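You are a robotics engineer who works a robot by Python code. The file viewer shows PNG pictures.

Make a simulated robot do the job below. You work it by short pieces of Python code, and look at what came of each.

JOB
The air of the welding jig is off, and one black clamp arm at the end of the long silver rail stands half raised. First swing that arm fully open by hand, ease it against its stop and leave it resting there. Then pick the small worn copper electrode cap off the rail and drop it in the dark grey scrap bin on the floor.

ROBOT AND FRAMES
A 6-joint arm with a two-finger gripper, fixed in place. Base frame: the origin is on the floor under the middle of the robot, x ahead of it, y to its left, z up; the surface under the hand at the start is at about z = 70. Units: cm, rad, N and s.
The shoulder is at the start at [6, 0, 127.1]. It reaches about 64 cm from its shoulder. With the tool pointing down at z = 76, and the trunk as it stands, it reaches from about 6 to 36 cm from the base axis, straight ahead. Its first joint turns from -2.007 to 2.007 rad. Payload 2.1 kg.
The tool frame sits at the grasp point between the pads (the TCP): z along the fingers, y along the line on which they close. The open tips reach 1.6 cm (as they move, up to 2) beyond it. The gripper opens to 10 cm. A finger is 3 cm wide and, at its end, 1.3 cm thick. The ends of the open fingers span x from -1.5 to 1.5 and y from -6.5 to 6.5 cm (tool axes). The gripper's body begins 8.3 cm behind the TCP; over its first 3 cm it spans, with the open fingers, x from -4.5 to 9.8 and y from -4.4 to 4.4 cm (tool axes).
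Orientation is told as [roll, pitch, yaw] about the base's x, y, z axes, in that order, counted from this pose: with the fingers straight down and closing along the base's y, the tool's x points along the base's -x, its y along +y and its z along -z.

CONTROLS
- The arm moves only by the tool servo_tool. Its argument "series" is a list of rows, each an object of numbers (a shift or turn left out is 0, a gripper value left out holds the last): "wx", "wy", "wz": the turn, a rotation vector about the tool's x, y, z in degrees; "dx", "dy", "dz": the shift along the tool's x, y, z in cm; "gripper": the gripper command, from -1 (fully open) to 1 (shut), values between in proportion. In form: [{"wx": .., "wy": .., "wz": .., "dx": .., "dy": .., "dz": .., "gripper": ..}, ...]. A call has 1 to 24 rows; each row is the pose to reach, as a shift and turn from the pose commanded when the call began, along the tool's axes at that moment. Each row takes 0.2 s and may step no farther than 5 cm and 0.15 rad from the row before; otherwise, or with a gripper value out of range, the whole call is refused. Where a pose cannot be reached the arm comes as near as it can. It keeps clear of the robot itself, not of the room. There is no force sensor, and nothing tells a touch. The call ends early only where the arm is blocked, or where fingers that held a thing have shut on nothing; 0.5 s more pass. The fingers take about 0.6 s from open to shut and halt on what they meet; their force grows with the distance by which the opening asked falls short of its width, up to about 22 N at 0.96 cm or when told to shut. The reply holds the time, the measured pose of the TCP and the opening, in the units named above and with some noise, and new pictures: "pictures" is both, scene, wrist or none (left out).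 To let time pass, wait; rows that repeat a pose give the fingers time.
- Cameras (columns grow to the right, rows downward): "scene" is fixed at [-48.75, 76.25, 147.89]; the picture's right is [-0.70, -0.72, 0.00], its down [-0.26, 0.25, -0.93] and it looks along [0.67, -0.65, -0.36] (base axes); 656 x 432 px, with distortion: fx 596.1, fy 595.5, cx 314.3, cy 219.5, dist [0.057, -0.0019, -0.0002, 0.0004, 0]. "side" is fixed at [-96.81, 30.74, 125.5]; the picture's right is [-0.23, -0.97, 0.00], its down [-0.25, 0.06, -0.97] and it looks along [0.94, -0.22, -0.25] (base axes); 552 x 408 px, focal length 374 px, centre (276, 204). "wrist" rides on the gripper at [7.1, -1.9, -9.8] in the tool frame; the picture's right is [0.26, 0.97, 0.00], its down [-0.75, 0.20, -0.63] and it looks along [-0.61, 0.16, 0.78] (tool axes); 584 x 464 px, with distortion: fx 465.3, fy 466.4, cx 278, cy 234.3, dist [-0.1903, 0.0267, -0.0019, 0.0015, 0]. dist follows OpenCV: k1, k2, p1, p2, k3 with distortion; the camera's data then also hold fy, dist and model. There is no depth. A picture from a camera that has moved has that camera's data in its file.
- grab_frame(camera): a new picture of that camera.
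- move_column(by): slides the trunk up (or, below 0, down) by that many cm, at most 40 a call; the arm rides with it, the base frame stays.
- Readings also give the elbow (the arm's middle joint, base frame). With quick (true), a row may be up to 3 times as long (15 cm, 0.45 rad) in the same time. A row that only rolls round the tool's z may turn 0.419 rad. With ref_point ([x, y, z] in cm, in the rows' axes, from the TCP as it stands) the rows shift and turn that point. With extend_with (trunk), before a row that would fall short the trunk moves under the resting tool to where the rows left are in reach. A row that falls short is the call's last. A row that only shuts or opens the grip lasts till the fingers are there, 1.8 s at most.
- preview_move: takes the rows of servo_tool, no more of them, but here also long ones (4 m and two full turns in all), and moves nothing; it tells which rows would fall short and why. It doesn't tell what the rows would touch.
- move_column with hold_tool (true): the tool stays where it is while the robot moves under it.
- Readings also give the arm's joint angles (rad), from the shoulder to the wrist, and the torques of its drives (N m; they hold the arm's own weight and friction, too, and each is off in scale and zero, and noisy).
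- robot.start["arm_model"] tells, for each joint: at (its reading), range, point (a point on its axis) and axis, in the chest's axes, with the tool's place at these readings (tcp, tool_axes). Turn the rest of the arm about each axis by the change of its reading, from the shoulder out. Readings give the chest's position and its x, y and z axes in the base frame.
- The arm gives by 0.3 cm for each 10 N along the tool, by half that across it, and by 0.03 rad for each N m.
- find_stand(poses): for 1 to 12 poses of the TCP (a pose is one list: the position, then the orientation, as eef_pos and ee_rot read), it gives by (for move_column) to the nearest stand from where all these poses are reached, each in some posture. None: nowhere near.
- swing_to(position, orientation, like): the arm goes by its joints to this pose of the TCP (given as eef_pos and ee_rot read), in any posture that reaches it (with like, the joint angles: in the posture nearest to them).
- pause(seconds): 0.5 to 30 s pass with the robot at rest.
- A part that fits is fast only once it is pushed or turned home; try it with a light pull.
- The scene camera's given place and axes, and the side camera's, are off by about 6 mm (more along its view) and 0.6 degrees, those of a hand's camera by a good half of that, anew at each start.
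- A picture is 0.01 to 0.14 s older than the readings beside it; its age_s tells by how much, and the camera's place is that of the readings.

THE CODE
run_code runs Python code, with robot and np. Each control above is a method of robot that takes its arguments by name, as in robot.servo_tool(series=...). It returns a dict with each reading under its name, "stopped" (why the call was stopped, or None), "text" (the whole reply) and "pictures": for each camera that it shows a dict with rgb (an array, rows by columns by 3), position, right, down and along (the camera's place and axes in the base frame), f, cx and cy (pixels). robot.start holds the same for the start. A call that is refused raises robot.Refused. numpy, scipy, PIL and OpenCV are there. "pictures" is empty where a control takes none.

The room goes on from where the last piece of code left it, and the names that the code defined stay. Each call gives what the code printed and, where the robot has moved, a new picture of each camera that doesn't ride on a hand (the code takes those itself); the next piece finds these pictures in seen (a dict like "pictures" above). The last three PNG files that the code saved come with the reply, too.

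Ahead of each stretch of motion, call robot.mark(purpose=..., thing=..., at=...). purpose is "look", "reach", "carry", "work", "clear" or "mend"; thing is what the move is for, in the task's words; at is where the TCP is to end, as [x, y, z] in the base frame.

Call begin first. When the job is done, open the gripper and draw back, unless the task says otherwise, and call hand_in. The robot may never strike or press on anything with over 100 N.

Request:
begin()

```text
The code runs in /workdir/runs/start0.
clock: 0.0
eef_pos: [14.64, 24.01, 128.29]
ee_rot: [-0.001, 0.0, -0.001]
opening: 10.0
joint angles: [-1.223, 0.105, 0.0, 1.525, 0.0, 1.511, 1.223]
joint torques: [0.25, -3.98, -0.18, -2.86, 0.05, 0.0, -0.05]
elbow: [7.67, 4.99, 148.65]
trunk travel left (down, up): [-90.6, 8.4]
chest position: [0.03, 0.06, 127.14]
chest axes: [[1.0, 0.0, 0.0], [0.0, 1.0, -0.0002], [0.0, 0.0002, 1.0]]
at 0 s; pictures: scene, side
```

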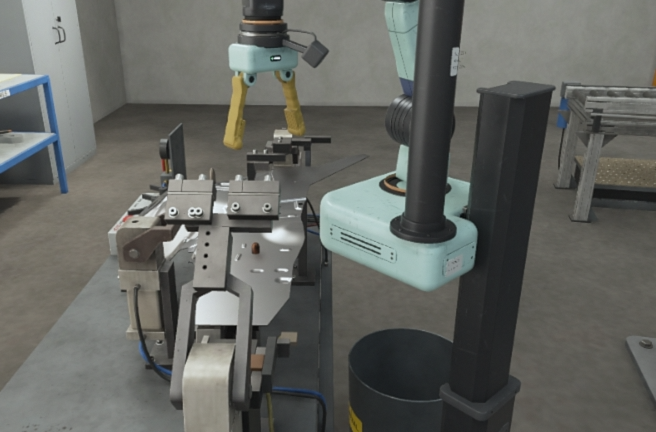

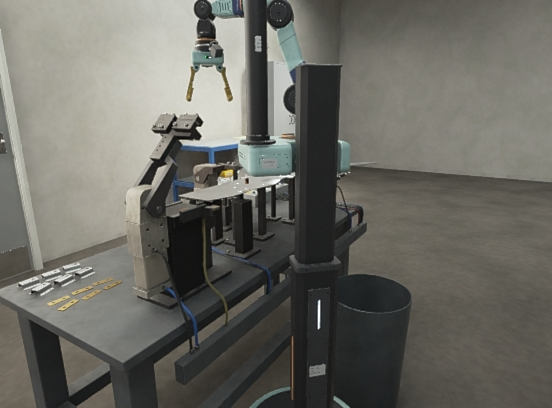

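```python
import cv2, json
from PIL import Image
print(robot.start.keys())
print(robot.start["arm_model"])
for k,v in robot.start.items():
    if k not in ('pictures','arm_model','text'): print(k,v)
P={}
for c in ['scene','side','wrist']:
    r=robot.grab_frame(camera=c)
    p=r['pictures'][c]; P[c]=p
    print(c,{k:v for k,v in p.items() if k!='rgb'})
    im=Image.fromarray(p['rgb']); im.resize((im.width*2,im.height*2),Image.LANCZOS).save(f'{c}0.png')
```

```text
dict_keys(['stopped', 'text', 'clock', 'eef_pos', 'ee_rot', 'opening', 'joint angles', 'joint torques', 'elbow', 'trunk travel left (down, up)', 'chest position', 'chest axes', 'pictures', 'arm_model'])
{'at': [-1.22348, 0.10489, 0.0, 1.52542, -0.00017, 1.51128, 1.22348], 'range': [[-1.95477, 1.95477], [-0.31416, 2.70526], [0.0, 0.0], [0.03491, 2.56563], [-2.86234, 2.86234], [-2.00713, 2.00713], [-3.00197, 3.00197]], 'point': [[6.0, -0.03, -10.0], [6.0, -0.03, 0.0], [6.24, 0.61, 6.52], [7.8, 4.92, 21.41], [10.05, 11.14, 24.02], [14.71, 24.01, 23.21], [14.71, 24.01, 16.21]], 'axis': [[0.0, 0.0002, -1.0], [-0.9403, 0.3404, 0.0001], [0.0, 0.0, 0.0], [-0.9403, 0.3404, 0.0001], [0.3398, 0.9386, -0.0593], [-0.9403, 0.3404, 0.0], [0.0, 0.0002, -1.0]], 'slides': [False, False, False, False, False, False, False], 'tcp': [14.71, 24.01, 1.21], 'tool_axes': [[-1.0, 0.0, 0.0], [0.0, 1.0, 0.0002], [0.0, 0.0002, -1.0]]}
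stopped None
clock 0.0
eef_pos [14.64, 24.01, 128.29]
ee_rot [-0.001, 0.0, -0.001]
opening 10.0
joint angles [-1.223, 0.105, 0.0, 1.525, 0.0, 1.511, 1.223]
joint torques [0.25, -3.98, -0.18, -2.86, 0.05, 0.0, -0.05]
elbow [7.67, 4.99, 148.65]
trunk travel left (down, up) [-90.6, 8.4]
chest position [0.03, 0.06, 127.14]
chest axes [[1.0, 0.0, 0.0], [0.0, 1.0, -0.0002], [0.0, 0.0002, 1.0]]
scene {'position': array([-48.75,  76.25, 147.89]), 'right': array([-0.6961, -0.7179,  0.    ]), 'down': array([-0.262 ,  0.2541, -0.931 ]), 'along': array([ 0.6684, -0.6481, -0.365 ]), 'f': 596.1, 'cx': 314.3, 'cy': 219.5, 'fy': 595.5, 'dist': array([ 0.057 , -0.0019, -0.0002,  0.0004,  0.    ]), 'model': 'radial', 'age_s': 0.131}
side {'position': array([-96.81,  30.74, 125.5 ]), 'right': array([-0.226 , -0.9741,  0.    ]), 'down': array([-0.2472,  0.0574, -0.9673]), 'along': array([ 0.9422, -0.2186, -0.2538]), 'f': 374.3, 'cx': 276.0, 'cy': 204.0, 'age_s': 0.121}
wrist {'position': array([  7.51,  22.1 , 138.03]), 'right': array([-0.2575,  0.9663, -0.0011]), 'down': array([0.7507, 0.2008, 0.6293]), 'along': array([ 0.6084,  0.1611, -0.7771]), 'f': 465.3, 'cx': 278.0, 'cy': 234.3, 'fy': 466.4, 'dist': array([-0.1903,  0.0267, -0.0019,  0.0015,  0.    ]), 'model': 'radial', 'age_s': 0.134}
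at 0 s; pictures: scene0.png, side0.png, wrist0.png
```

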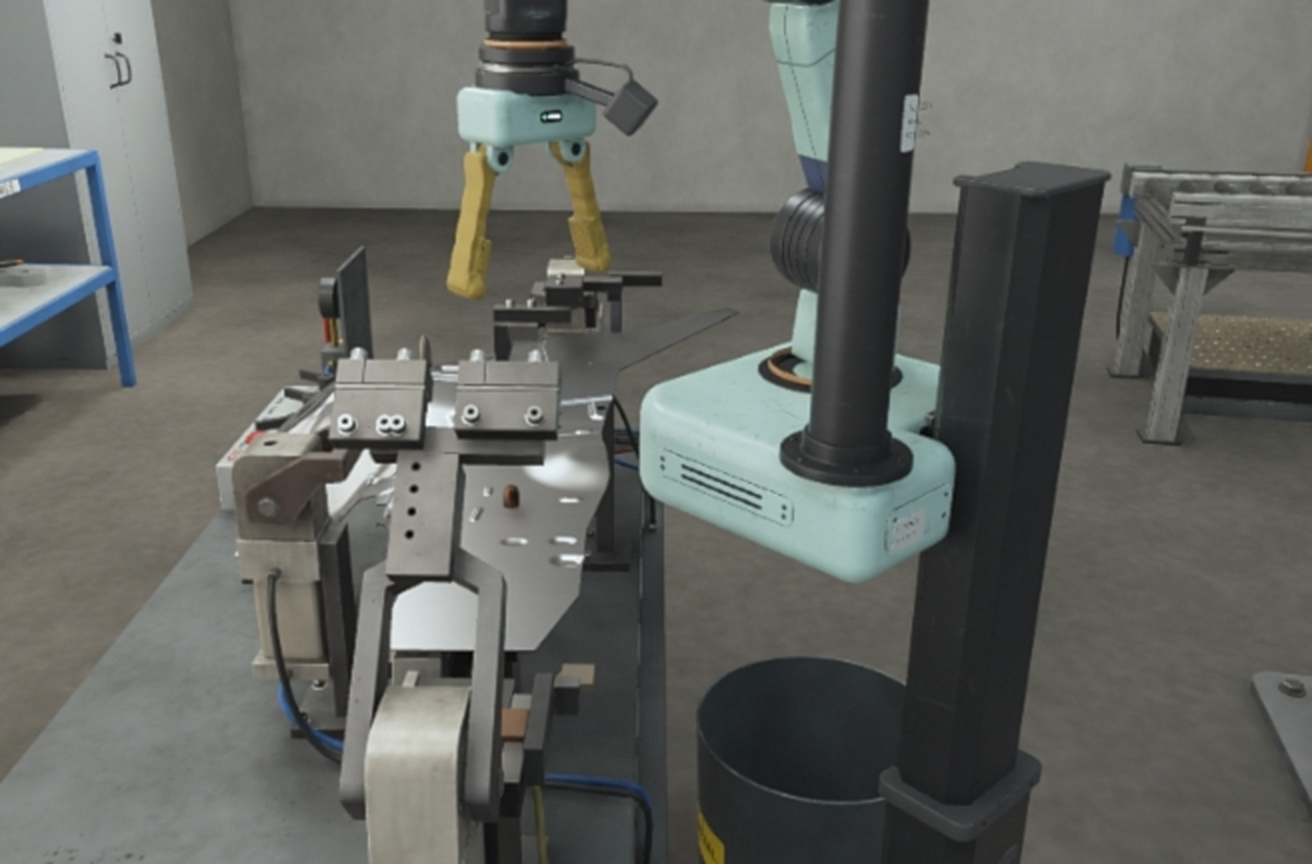

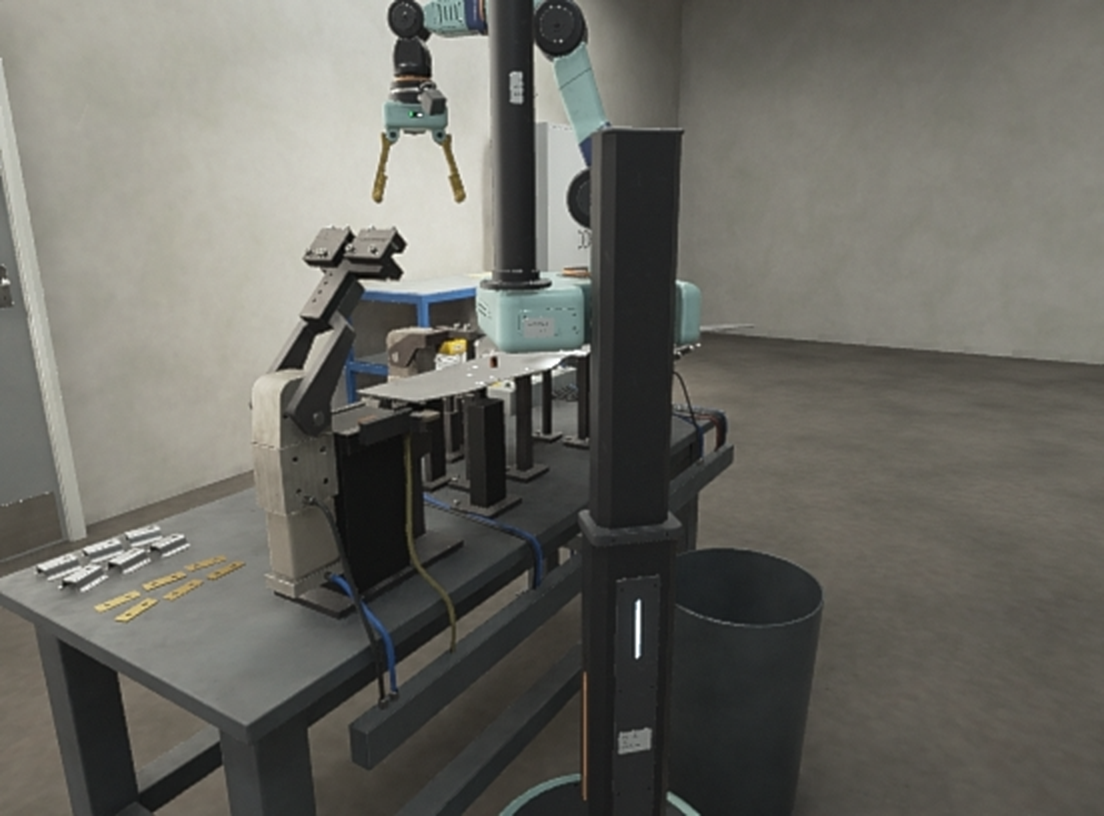

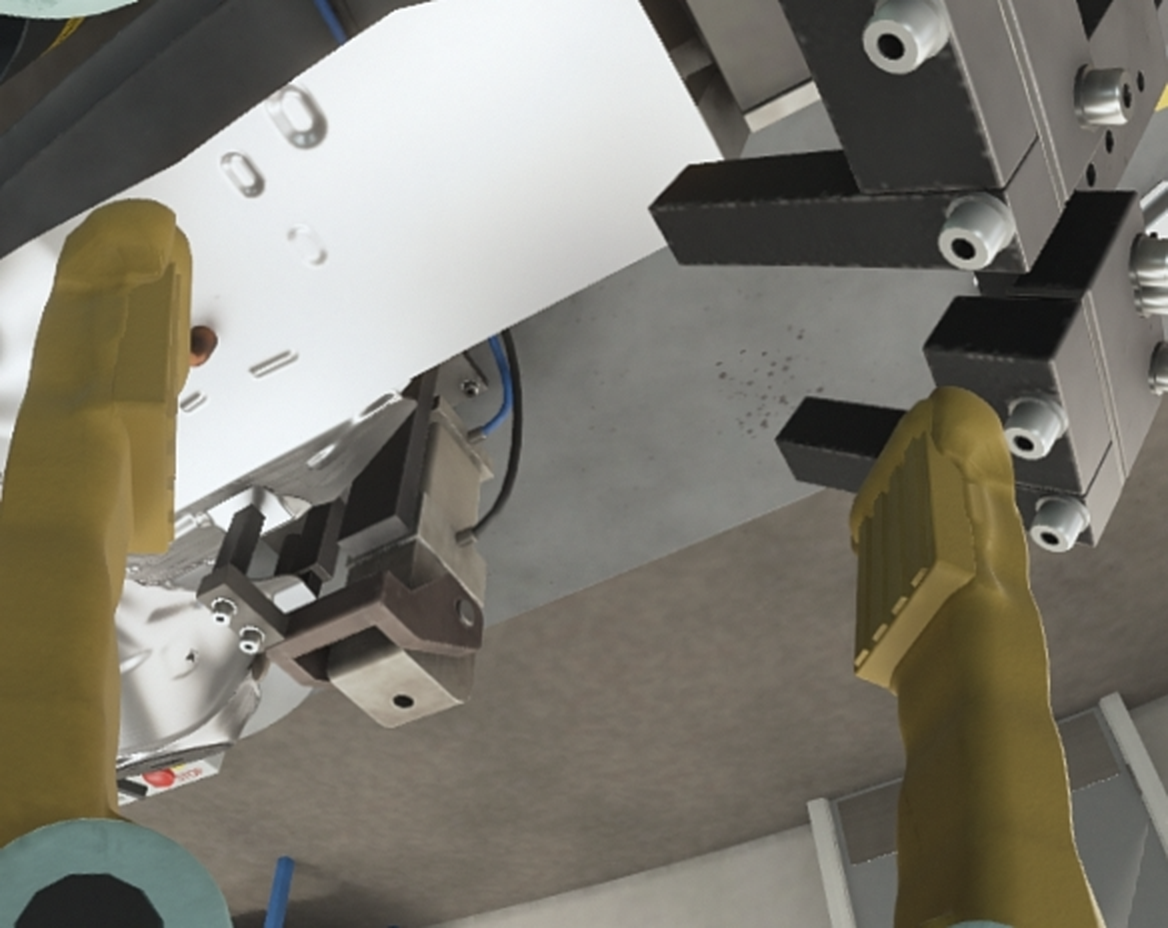

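```python
def avg(c,n=8):
    L=[robot.grab_frame(camera=c)['pictures'][c] for _ in range(n)]
    p=dict(L[-1]); p['rgb']=np.clip(np.mean([l['rgb'].astype(float) for l in L],0),0,255).astype(np.uint8)
    for k in ['position','right','down','along']: p[k]=np.mean([l[k] for l in L],0)
    return p
def K(p): return np.array([[p['f'],0,p['cx']],[0,p.get('fy',p['f']),p['cy']],[0,0,1.]])
def D(p): return np.array(p.get('dist',np.zeros(5)),float)
def Rm(p): return np.array([p['right'],p['down'],p['along']])
def ray(p,u,v):
    n=cv2.undistortPointsIter(np.array([[[u,v]]],float),K(p),D(p),None,None,(3,100,1e-9))[0,0]
    d=Rm(p).T@np.array([n[0],n[1],1]); return np.array(p['position']),d/np.linalg.norm(d)
def proj(p,X):
    X=np.atleast_2d(np.array(X,float)); Xc=(X-p['position'])@Rm(p).T
    return cv2.projectPoints(Xc,np.zeros(3),np.zeros(3),K(p),D(p))[0][:,0]
def tri(*obs):
    A=np.zeros((3,3));b=np.zeros(3)
    for p,u,v in obs:
        o,d=ray(p,u,v); M=np.eye(3)-np.outer(d,d);A+=M;b+=M@o
    X=np.linalg.solve(A,b)
    return X.round(2),[ (proj(p,X)[0]-[u,v]).round(1) for p,u,v in obs]
def onz(p,u,v,z):
    o,d=ray(p,u,v); return o+d*(z-o[2])/d[2]
def crop(p,x0,y0,x1,y1,s,name,gamma=1.0,pts=None,grid=10,lines=None):
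    a=p['rgb'][y0:y1,x0:x1].astype(float)/255
    a=(a**gamma*255).astype(np.uint8)
    a=cv2.resize(a,None,fx=s,fy=s,interpolation=cv2.INTER_CUBIC)
    f=lambda u,v:(int(round((u-x0+.5)*s-.5)),int(round((v-y0+.5)*s-.5)))
    if grid:
      for x in range((x0//grid+1)*grid,x1,grid):
        X=f(x,0)[0]; cv2.line(a,(X,0),(X,8),(255,255,0),1); cv2.putText(a,str(x),(X-12,20),0,.35,(255,255,0),1)
        for y in range((y0//grid+1)*grid,y1,grid):
            cv2.circle(a,f(x,y),1,(255,255,0),-1)
      for y in range((y0//grid+1)*grid,y1,grid):
        Y=f(0,y)[1]; cv2.line(a,(0,Y),(8,Y),(255,255,0),1); cv2.putText(a,str(y),(10,Y+4),0,.35,(255,255,0),1)
    if pts is not None:
        for u,v in proj(p,pts): cv2.circle(a,f(u,v),3,(255,0,0),1)
    if lines is not None:
        for l in lines:
            q=proj(p,l)
            for i in range(len(q)-1): cv2.line(a,f(*q[i]),f(*q[i+1]),(0,255,0),1,cv2.LINE_AA)
    Image.fromarray(a).save(name)
S0,D0,W0=avg('scene'),avg('side'),avg('wrist')
crop(S0,150,160,300,310,7,'a.png',0.7)
crop(S0,150,280,310,432,7,'b.png',0.7)
crop(D0,115,105,225,235,9,'c.png',0.7)
```

```text
at 0 s; pictures: a.png, b.png, c.png
```

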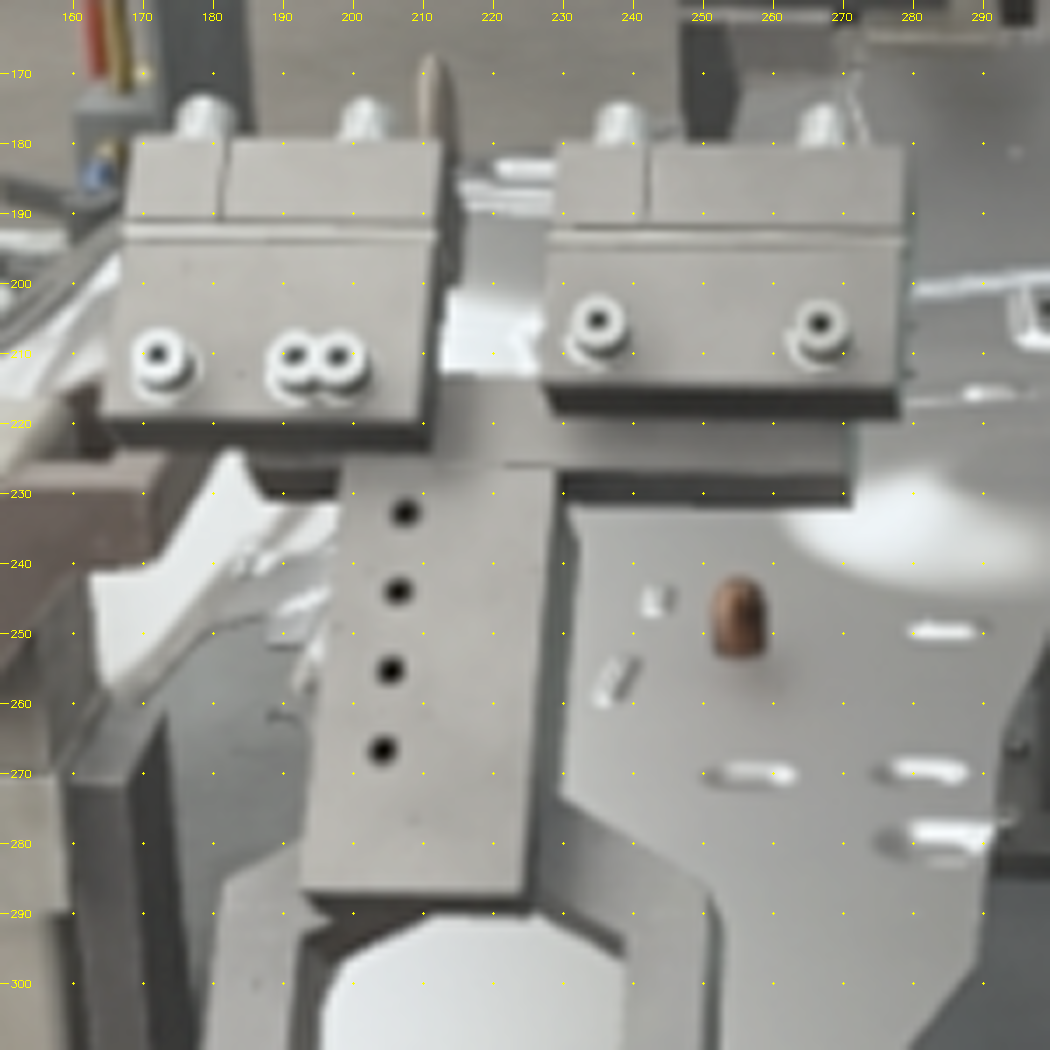

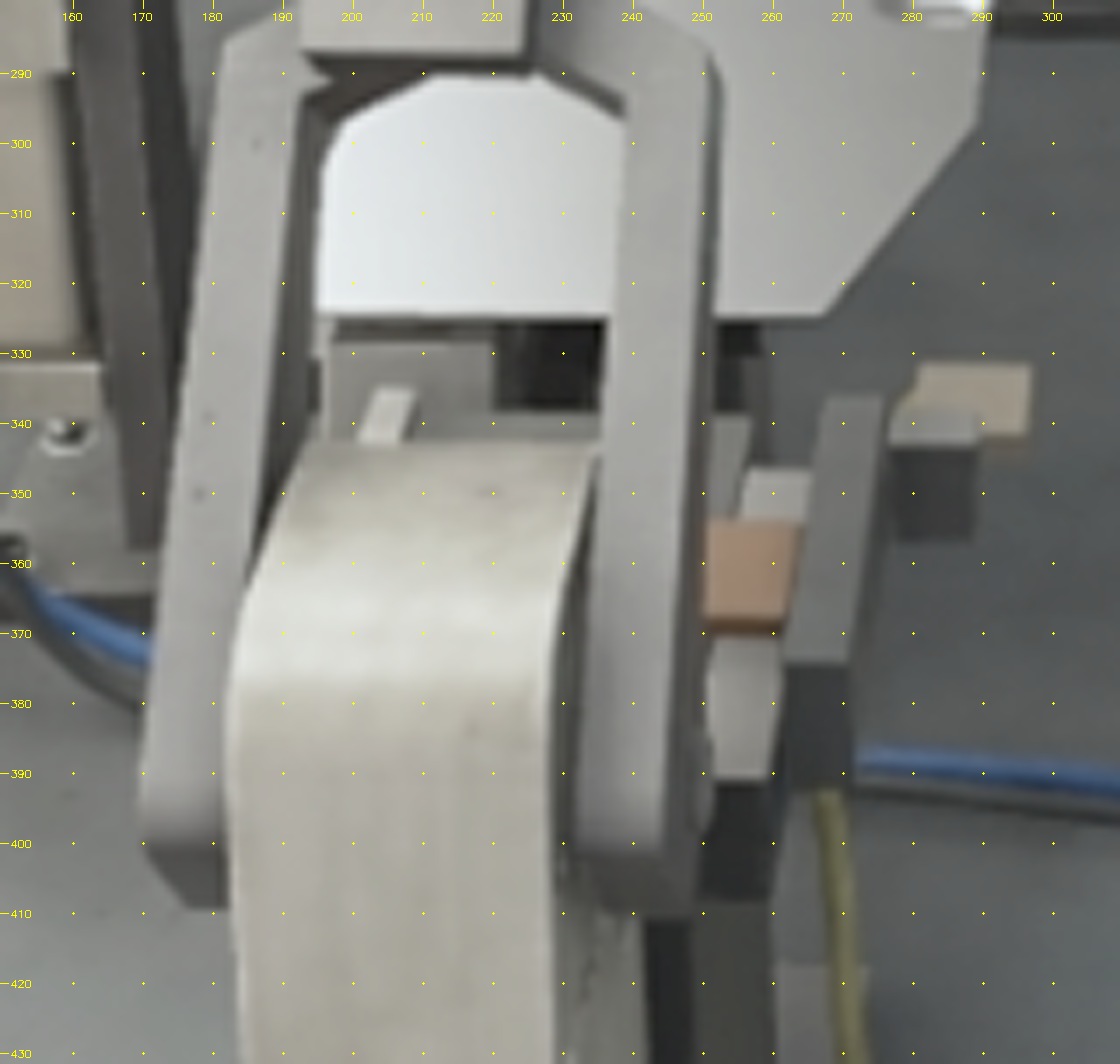

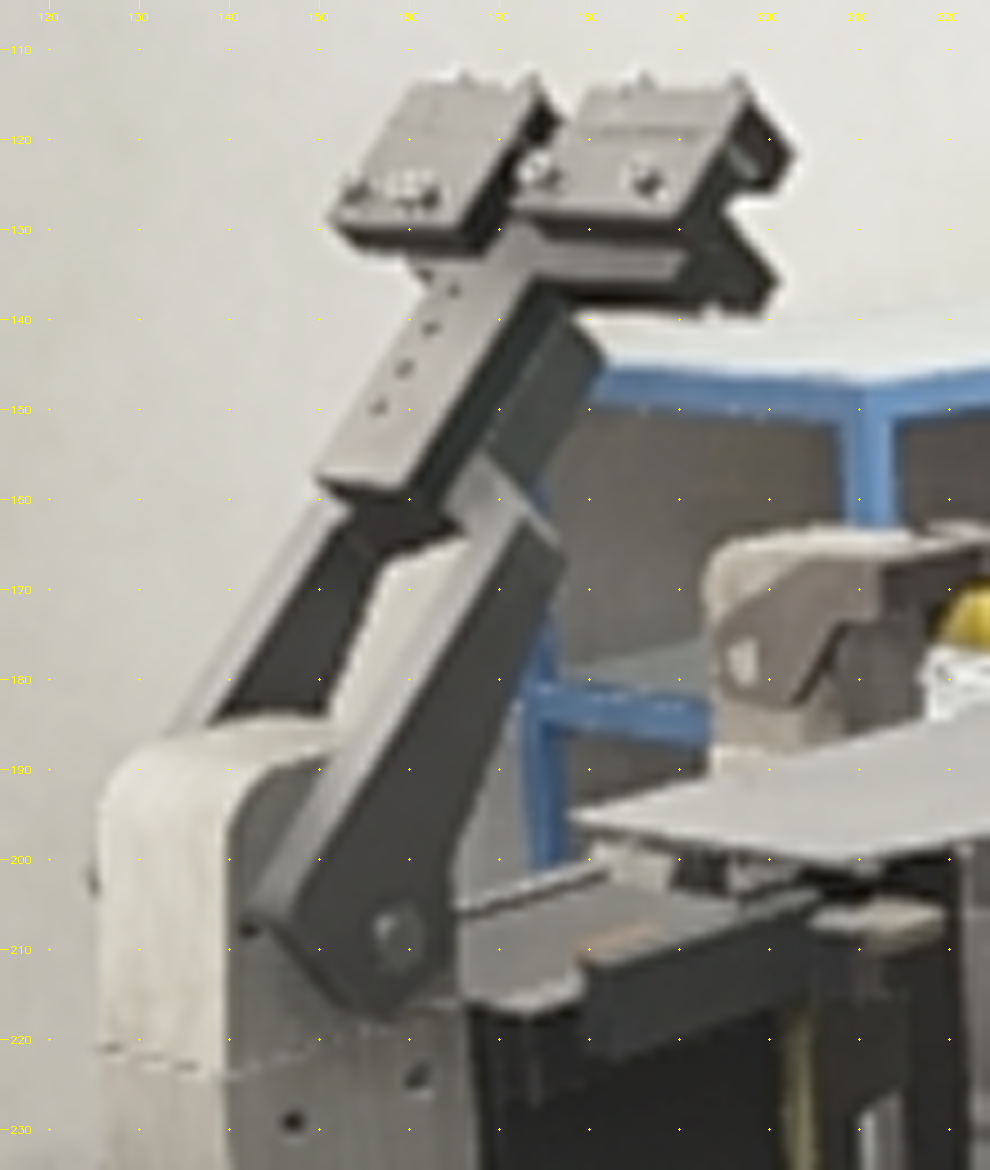

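```python
crop(W0,310,0,584,290,4,'a.png',0.7,grid=20)
pts={
'h1':((207.4,232.8),(165,136.6)),
'h2':((206.4,244),(162.3,141)),
'h3':((205.3,255.3),(159.5,145.4)),
'h4':((204.2,266.6),(156.6,149.8)),
'barBL':((192.7,286.7),(149.8,157.6)),
'barBR':((224.3,287),(159.3,158.7)),
'barTR':((229,226.7),(173.8,135.2)),
'LblkBL':((164.3,219),(151.3,128.5)),
'LblkBR':((209.5,219.4),(165.4,129.4)),
'RblkBR':((277.5,214.8),(189.5,128.6)),
'RblkTR':((279,180.4),(196.2,114.6)),
'LblkTL':((168.5,179.2),(160.3,113.8)),
'crossR':((271,227),(189.3,135.6)),
'pin':((250,391),(158.8,209)),
'forkRend':((244.3,400),(146.7,206.5)),
'cap':((255.2,248),(246.8,180.5)),
'railcorner':((267.3,324.6),(209,200.5)),
}
for k,(a,b) in pts.items(): print(k,*tri((S0,*a),(D0,*b)))
print('cap3',tri((S0,255.2,248),(D0,246.8,180.5),(W0,100,173)))
print('tips',tri((S0,233,149),(D0,189,101.5)),tri((S0,298,136),(D0,231,101.5)))
crop(D0,170,140,360,290,6,'b.png',0.7)
crop(W0,60,130,160,220,8,'c.png',1)
```

```text
h1 [ 12.12  36.71 117.66] [array([-1.1,  3.3]), array([ 0.7, -1.4])]
h2 [ 11.38  37.46 116.53] [array([-1.1,  3.3]), array([ 0.8, -1.4])]
h3 [ 10.64  38.23 115.42] [array([-1.1,  3.4]), array([ 0.8, -1.4])]
h4 [  9.88  39.01 114.34] [array([-1.1,  3.5]), array([ 0.9, -1.5])]
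barBL [  9.8   40.93 112.26] [array([-1.1,  3.3]), array([ 0.8, -1.3])]
barBR [  6.84  38.25 112.3 ] [array([-1.2,  3.6]), array([ 0.9, -1.5])]
barTR [ 10.76  34.26 118.15] [array([-1.2,  3.7]), array([ 0.8, -1.6])]
LblkBL [ 15.91  40.51 119.62] [array([-0.9,  2.8]), array([ 0.6, -1.2])]
LblkBR [ 11.76  36.47 119.6 ] [array([-1.,  3.]), array([ 0.7, -1.3])]
RblkBR [  5.9   30.04 120.09] [array([-1. ,  3.3]), array([ 0.7, -1.5])]
RblkTR [  7.82  28.05 123.73] [array([-1.3,  4.1]), array([ 0.8, -1.9])]
LblkTL [ 18.54  37.91 123.69] [array([-1.1,  3.5]), array([ 0.7, -1.5])]
crossR [  7.05  30.2  118.16] [array([-0.9,  2.9]), array([ 0.7, -1.3])]
pin [ 1.53 38.94 99.89] [array([-1.1,  3.7]), array([ 1. , -1.4])]
forkRend [ -0.83  41.6  101.33] [array([-1.1,  3.7]), array([ 1.1, -1.4])]
cap [35.74 10.63 99.7 ] [array([-0.8,  2.4]), array([ 0.6, -1.2])]
railcorner [14.34 25.47 98.22] [array([-0.8,  2.5]), array([ 0.7, -1.1])]
cap3 (array([34.74, 11.02, 99.93]), [array([0.9, 3.5]), array([-0. , -1.3]), array([-1. ,  2.6])])
tips (array([ 15.12,  29.74, 127.03]), [array([-0.9,  2.8]), array([ 0.5, -1.3])]) (array([ 14.92,  17.99, 126.98]), [array([-0.6,  2. ]), array([ 0.4, -1. ])])
at 0 s; pictures: a.png, b.png, c.png
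```

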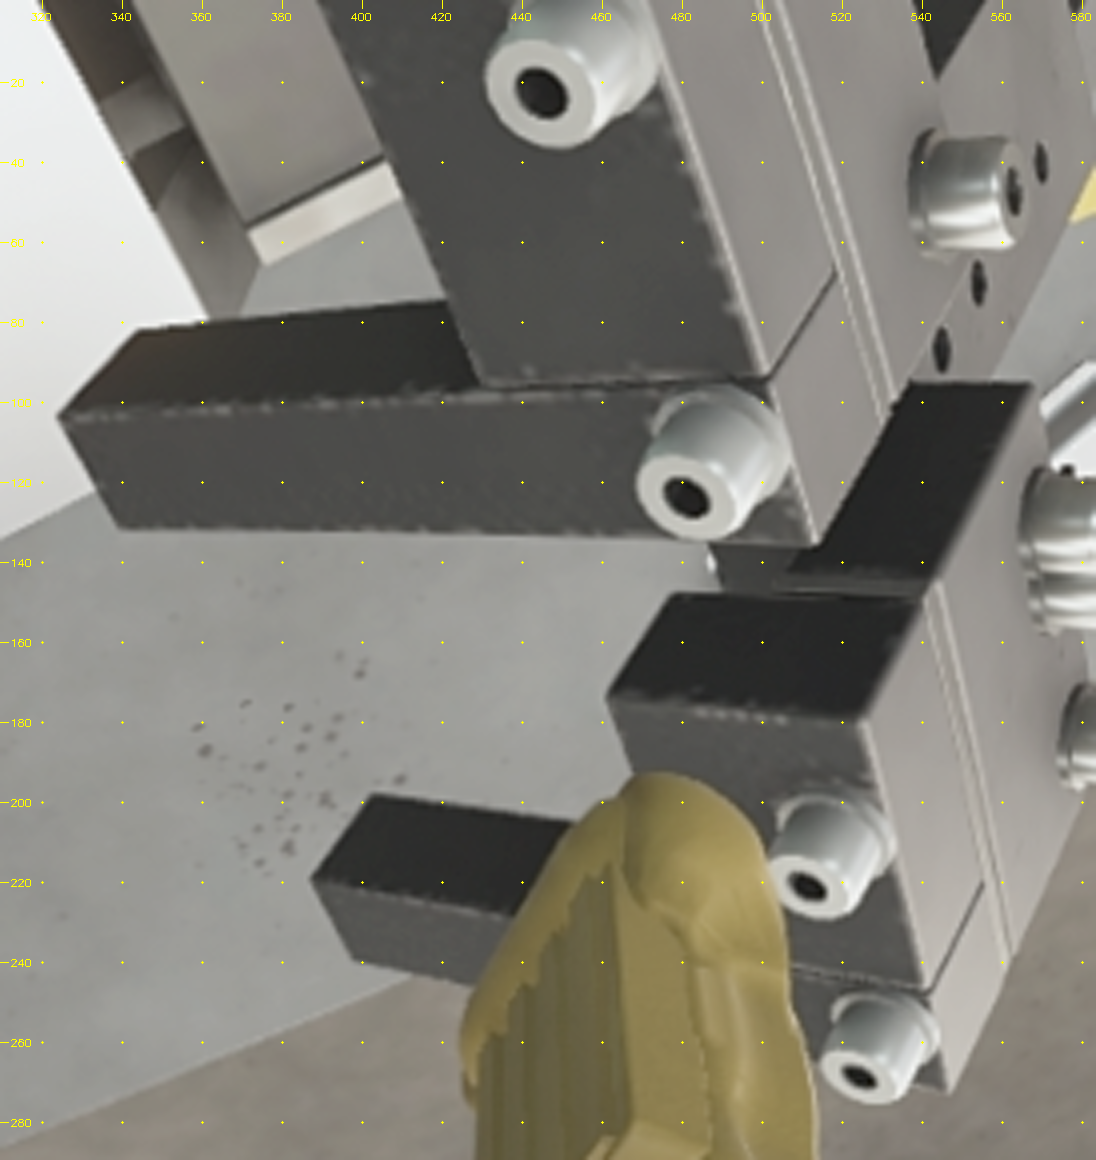

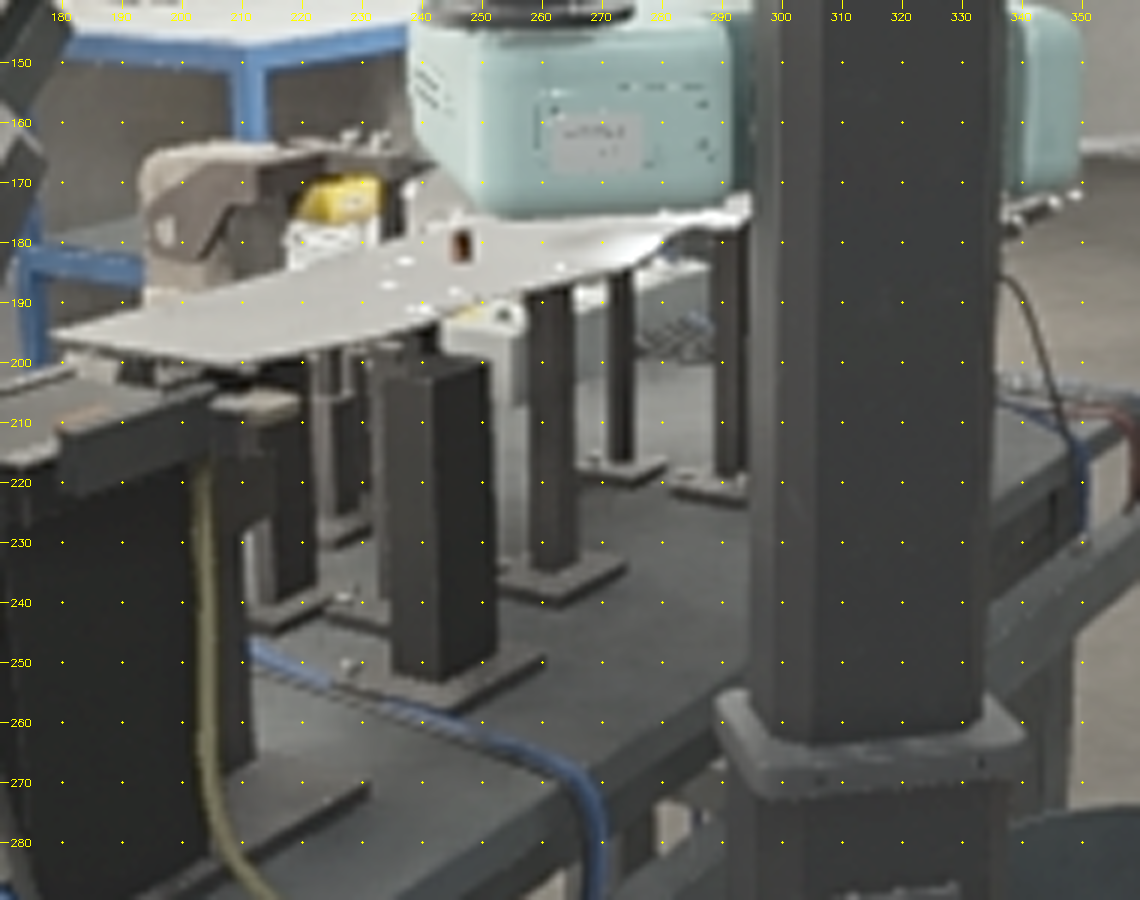

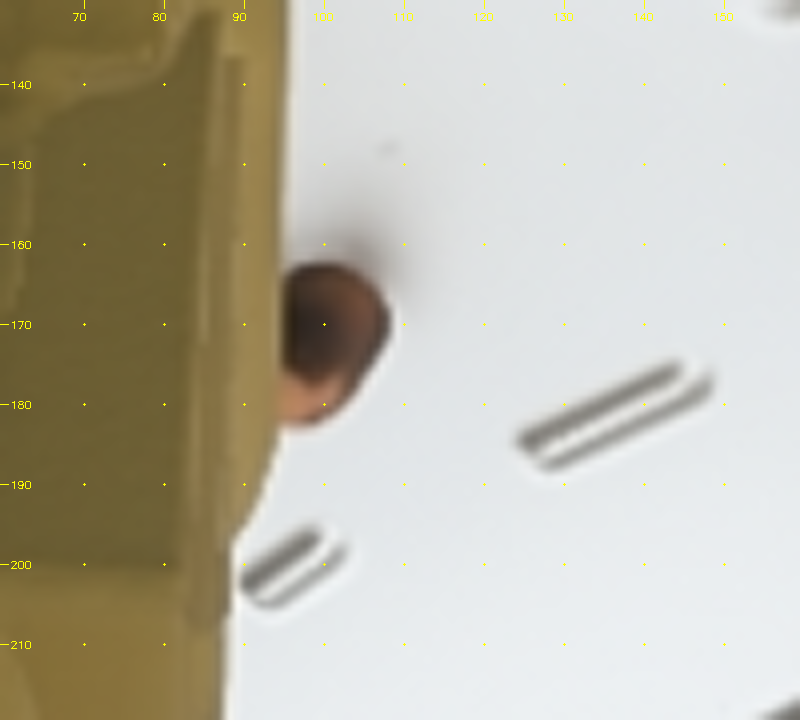

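```python
from scipy.spatial.transform import Rotation as Rot
from scipy.optimize import least_squares
crop(S0,205,0,345,160,7,'a.png',0.8)
crop(D0,175,0,305,115,8,'b.png',0.8)
obs={k:{'S':a,'D':b} for k,(a,b) in pts.items()}
obs['h1']['W']=(545,86.5);obs['h2']['W']=(554,70);obs['h4']['W']=(569.7,40)
obs['RblkTL']={'S':(229,180),'W':(514,135.5)}
obs['Rsplit']={'S':(242.3,180.2),'W':(501,93.5)}
obs['LblkTR']={'S':(213,179.5),'W':(525.5,179)}
obs['Lsplit']={'S':(182.4,179.3),'W':(541.5,247)}
obs['LblkTL']['W']=(546.5,272.5)
obs['LblkBR']['W']=(567.5,95)
obs['screw']={'S':(235,205.2),'W':(563,47.5)}
obs['cap']['W']=(98.5,172.5)
obs['slot1']={'S':(237.5,257),'W':(136.5,181.5)}
obs['slot2']={'S':(243.6,245.4),'W':(96,200.5)}
C={'S':S0,'D':D0,'W':W0}
for k,o in obs.items():
    if 'W' in o: print(k,*tri(*[(C[c],*uv) for c,uv in o.items()]))
```

```text
h1 [ 11.58  36.7  117.67] [array([1.4, 4.4]), array([ 0.7, -1.3]), array([2.5, 6.6])]
h2 [ 10.83  37.46 116.56] [array([1.4, 4.4]), array([ 0.7, -1.4]), array([2.1, 6.2])]
h4 [  9.31  38.99 114.39] [array([1.5, 4.6]), array([ 0.7, -1.4]), array([2.1, 6. ])]
LblkBR [ 11.16  36.52 119.64] [array([1.4, 4.1]), array([ 0.3, -1.4]), array([1.1, 6.1])]
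LblkTL [ 18.09  37.93 123.64] [array([0.7, 4.6]), array([ 0.5, -1.3]), array([1.7, 5.9])]
cap [34.75 10.95 99.92] [array([1.1, 3.4]), array([ 0.2, -1.3]), array([-0.1,  3.1])]
RblkTL [ 12.38  32.14 124.  ] [array([2.2, 1.5]), array([3.4, 9. ])]
Rsplit [ 11.15  30.87 123.99] [array([2.4, 1.4]), array([ 3.9, 10. ])]
LblkTR [ 13.86  33.62 124.01] [array([2.2, 1.8]), array([3.3, 9. ])]
Lsplit [ 16.69  36.47 123.97] [array([2.1, 2.2]), array([2.9, 8.4])]
screw [  9.17  33.71 121.77] [array([2.4, 1.2]), array([3.3, 8.4])]
slot1 [34.86 15.   99.88] [array([1.7, 0.6]), array([1.7, 3.1])]
slot2 [38.16 10.99 99.99] [array([1.7, 0.6]), array([1.6, 2.9])]
at 0 s; pictures: a.png, b.png
```

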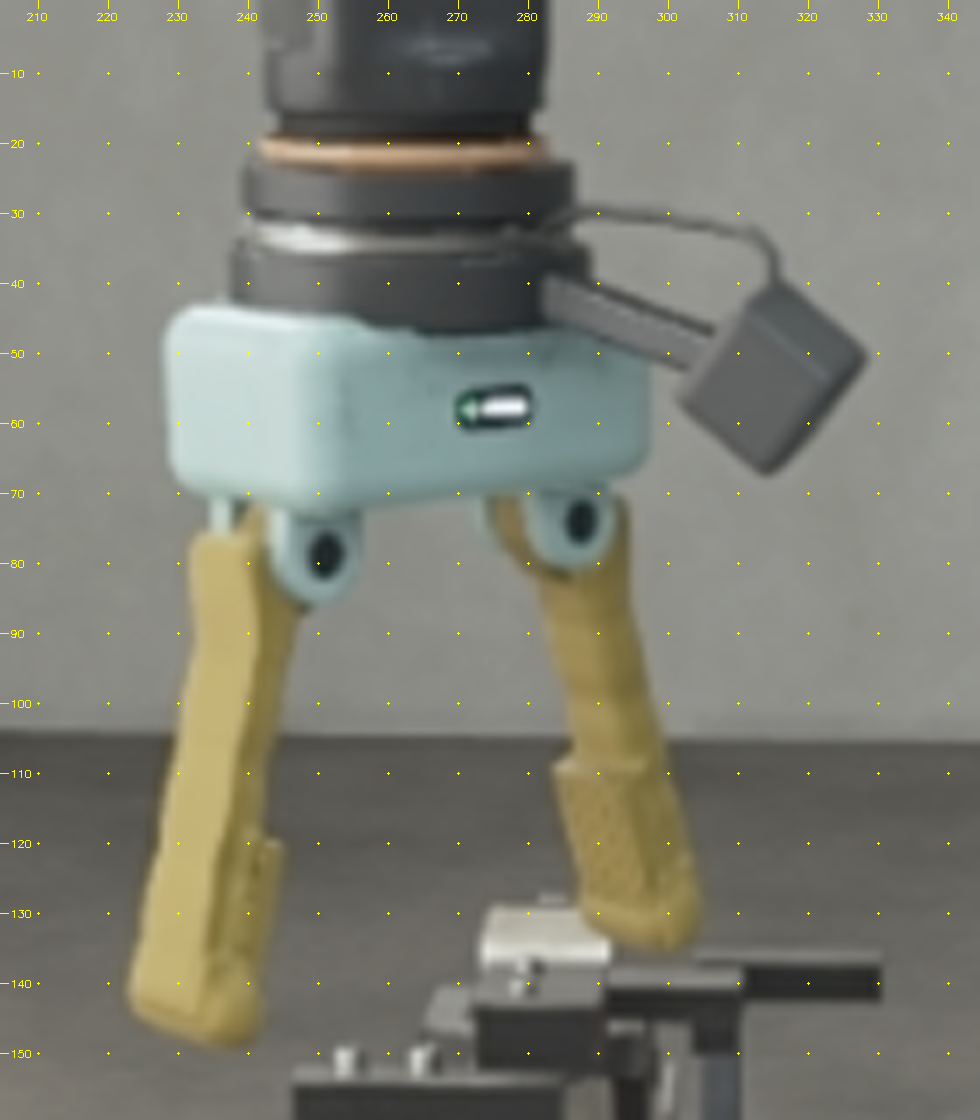

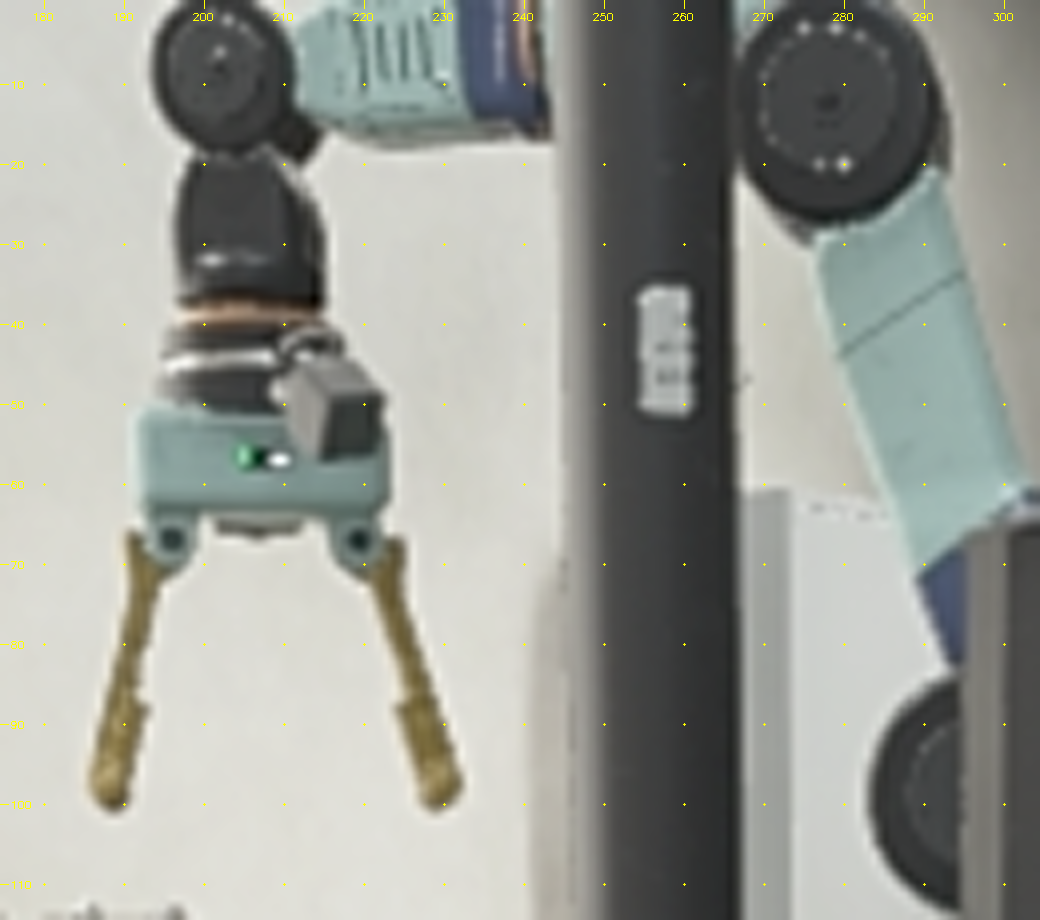

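```python
R0=np.diag([-1.,1,-1])
def toolR(rpy): return Rot.from_euler('xyz',rpy).as_matrix()@R0
def rpy_of(R): return Rot.from_matrix(R@R0.T).as_euler('xyz')
def corr(p,e):
    q=dict(p); R=Rm(p); 
    u,s,vt=np.linalg.svd(R); R=u@vt
    q['position']=np.array(p['position'])+R.T@e[:3]
    R2=Rot.from_rotvec(e[3:]).as_matrix()@R
    q['right'],q['down'],q['along']=R2; return q
T0=(np.array([14.70,24.02,128.31]),toolR([0,0,0]))
views={'S':('S',S0),'D':('D',D0),'W':('W',W0)}
# tool-fixed observations: (view, pose, feature, uv)
tobs=[('S',T0,'pivP',(251,78.8)),('S',T0,'pivM',(287.6,74)),('D',T0,'pivP',(196.1,66.8)),('D',T0,'pivM',(219.4,66.8)),
('S',T0,'tipP',(232.5,147.5)),('S',T0,'tipM',(296.5,134.3)),('D',T0,'tipP',(188.4,100.7)),('D',T0,'tipM',(229,100.7))]
def BA(verbose=True):
    names=list(obs)
    X0=np.array([tri(*[(views[c][1],*uv) for c,uv in obs[k].items()])[0] for k in names])
    def unpack(x):
        E={'S':x[0:6],'D':x[6:12],'W':x[12:18]}
        return E,x[18:22],x[22:].reshape(-1,3)
    def res(x):
        E,g,X=unpack(x); V={k:corr(p,E[c]) for k,(c,p) in views.items()}
        r=[E['S']/[.4,.4,.7,.007,.007,.007],E['D']/[.4,.4,.7,.007,.007,.007],E['W']/[.22,.22,.35,.004,.004,.004]]
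        for v in V:
            idx=[i for i,k in enumerate(names) if v in obs[k]]
            if idx: r.append(((proj(V[v],X[idx])-np.array([obs[names[i]][v] for i in idx]))/(1.0 if views[v][0]=='W' else .5)).ravel())
        F={'pivP':[g[0],g[1],g[2]],'pivM':[g[0],-g[1],g[2]],'tipP':[0,g[3],1.6],'tipM':[0,-g[3],1.6]}
        for v,(t,R),f,uv in tobs:
            r.append((proj(V[v],t+R@np.array(F[f]))[0]-uv)/(.5 if 'piv' in f else 1.2))
        r.append([(g[3]-5.8)/.2,(g[0]-1.8)/.5])
        return np.concatenate(r)
    x0=np.r_[np.zeros(18),1.8,3.3,-8,5.8,X0.ravel()]
    s=least_squares(res,x0,loss='soft_l1',x_scale='jac')
    E,g,X=unpack(s.x)
    if verbose: print(s.cost,len(s.fun),{k:v.round(4) for k,v in E.items()},g)
    return E,dict(zip(names,X))
np.set_printoptions(precision=3,suppress=True,linewidth=150)
E,X=BA()
for k,v in X.items(): print(k,v.round(2))
Sc,Dc,Wc=corr(S0,E['S']),corr(D0,E['D']),corr(W0,E['W'])
```

```text
7.0859741204259485 144 {'S': array([ 0.167,  0.412, -0.052,  0.006, -0.001,  0.003]), 'D': array([ 0.172, -0.058,  0.057,  0.002, -0.   , -0.003]), 'W': array([-0.009,  0.029,  0.328,  0.001,  0.002, -0.002])} [ 1.293  3.172 -7.403  5.775]
h1 [ 11.66  36.61 117.23]
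h2 [ 10.91  37.38 116.13]
h3 [ 10.16  38.16 115.05]
h4 [  9.38  38.91 113.96]
barBL [  9.27  40.89 111.9 ]
barBR [  6.33  38.19 111.97]
barTR [ 10.32  34.17 117.79]
LblkBL [ 15.48  40.44 119.15]
LblkBR [ 11.23  36.48 119.23]
RblkBR [  5.49  29.95 119.69]
RblkTR [  7.42  27.93 123.4 ]
LblkTL [ 18.18  37.79 123.26]
crossR [  6.61  30.15 117.74]
pin [ 0.9  38.96 99.68]
forkRend [ -1.45  41.6  101.12]
cap [34.91 10.81 99.3 ]
railcorner [13.64 25.55 97.88]
RblkTL [ 12.53  32.21 123.26]
Rsplit [ 11.28  30.94 123.22]
LblkTR [ 14.02  33.68 123.3 ]
Lsplit [ 16.87  36.51 123.28]
screw [  9.25  33.82 121.  ]
slot1 [35.71 14.54 98.33]
slot2 [39.21 10.35 98.33]
at 0 s; pictures: none, as the robot has not moved
```

```python
al=np.radians(44.8)
A_=np.array([np.cos(al),np.sin(al),0]);U_=np.array([np.sin(al),-np.cos(al),0]);Z_=np.array([0,0,1.])
J=np.array([U_,A_,Z_])
def onplane(p,u,v,n,c):
    o,d=ray(p,u,v); return o+d*(c-o@n)/(d@n)
HU,HZ=-27.0,99.68
def sn(Xb,th=np.radians(45.3)):
    j=J@Xb; du,dz=j[0]-HU,j[2]-HZ
    return np.array([du*np.cos(th)+dz*np.sin(th),j[1],-du*np.sin(th)+dz*np.cos(th)])
for k,v in X.items(): print(k,(J@v).round(2),sn(v).round(2))
aR=X['Rsplit']@A_; aL=X['RblkTL']@A_
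for nm,uv,a in [('tip R top',(324,103),aR),('tip L top',(340,131.5),aL),('tip R bot',(343.5,82),aR),('blk nmin',(429.5,95),aR),('R top',(501,93.5),aR),('R bot',(518.5,67),aR),
   ('L finger tip',(387,219),X['Lsplit']@A_),('L finger tip bot',(402.5,198),X['Lsplit']@A_),('Lblk nmin',(461,174),X['LblkTR']@A_)]:
    q=onplane(Wc,*uv,A_,a); print(nm,q,J@q,sn(q))
for a in (27.8,28.1,28.4): print('pin',J@onplane(Dc,158.8,209,A_,a))
crop(S0,335,310,500,432,6,'a.png',0.6)
crop(D0,320,260,430,408,6,'b.png',0.6)
crop(D0,140,190,180,225,24,'c.png',0.6,grid=5)
```

```text
h1 [-17.76  34.07 117.23] [18.98 34.07  5.77]
h2 [-18.83  34.08 116.13] [17.44 34.08  5.76]
h3 [-19.92  34.1  115.05] [15.9  34.1   5.78]
h4 [-21.    34.08 113.96] [14.37 34.08  5.78]
barBL [-22.48  35.39 111.9 ] [11.87 35.39  5.38]
barBR [-22.64  31.4  111.97] [11.8  31.4   5.55]
barTR [-16.98  31.4  117.79] [19.92 31.4   5.61]
LblkBL [-17.79  39.48 119.15] [20.32 39.48  7.15]
LblkBR [-17.97  33.67 119.23] [20.25 33.67  7.33]
RblkBR [-17.39  25.   119.69] [20.99 25.    7.24]
RblkTR [-14.59  24.95 123.4 ] [25.59 24.95  7.86]
LblkTL [-14.01  39.53 123.26] [25.9  39.53  7.35]
crossR [-16.73  25.93 117.74] [20.06 25.93  5.4 ]
pin [-27.01  28.09  99.68] [-0.01 28.09  0.  ]
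forkRend [-30.54  28.29 101.12] [-1.47 28.29  3.53]
cap [16.93 32.38 99.3 ] [ 30.63  32.38 -31.5 ]
railcorner [-8.52 27.68 97.88] [ 11.72  27.68 -14.4 ]
RblkTL [-14.02  31.59 123.26] [25.89 31.59  7.36]
Rsplit [-14.01  29.8  123.22] [25.87 29.8   7.32]
LblkTR [-14.01  33.68 123.3 ] [25.92 33.68  7.38]
Lsplit [-14.02  37.7  123.28] [25.91 37.7   7.37]
screw [-17.48  30.39 121.  ] [21.85 30.39  8.23]
slot1 [14.85 35.59 98.33] [ 28.47  35.59 -30.69]
slot2 [20.28 35.12 98.33] [ 32.3   35.12 -34.56]
tip R top [ 15.712  26.475 117.128] [ -7.715  29.804 117.128] [25.967 29.804 -1.435]
tip L top [ 16.985  27.729 116.995] [ -7.708  31.59  116.995] [25.878 31.59  -1.534]
tip R bot [ 14.879  27.314 115.9  ] [ -8.897  29.804 115.9  ] [24.263 29.804 -1.458]
blk nmin [ 12.743  29.464 121.068] [-11.928  29.804 121.068] [25.804 29.804  4.331]
R top [ 11.278  30.94  123.207] [-14.007  29.804 123.207] [25.862 29.804  7.313]
R bot [ 10.429  31.794 122.028] [-15.211  29.804 122.028] [24.177 29.804  7.34 ]
L finger tip [ 21.312  32.043 117.145] [ -7.719  37.701 117.145] [25.976 37.701 -1.42 ]
L finger tip bot [ 20.46   32.901 115.941] [ -8.929  37.701 115.941] [24.27  37.701 -1.407]
Lblk nmin [ 15.49   32.202 121.349] [-11.934  33.682 121.349] [26.    33.682  4.533]
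pin [-27.264  27.8    99.763]
pin [-27.014  28.1    99.66 ]
pin [-26.763  28.4    99.557]
at 0 s; pictures: a.png, b.png, c.png
```

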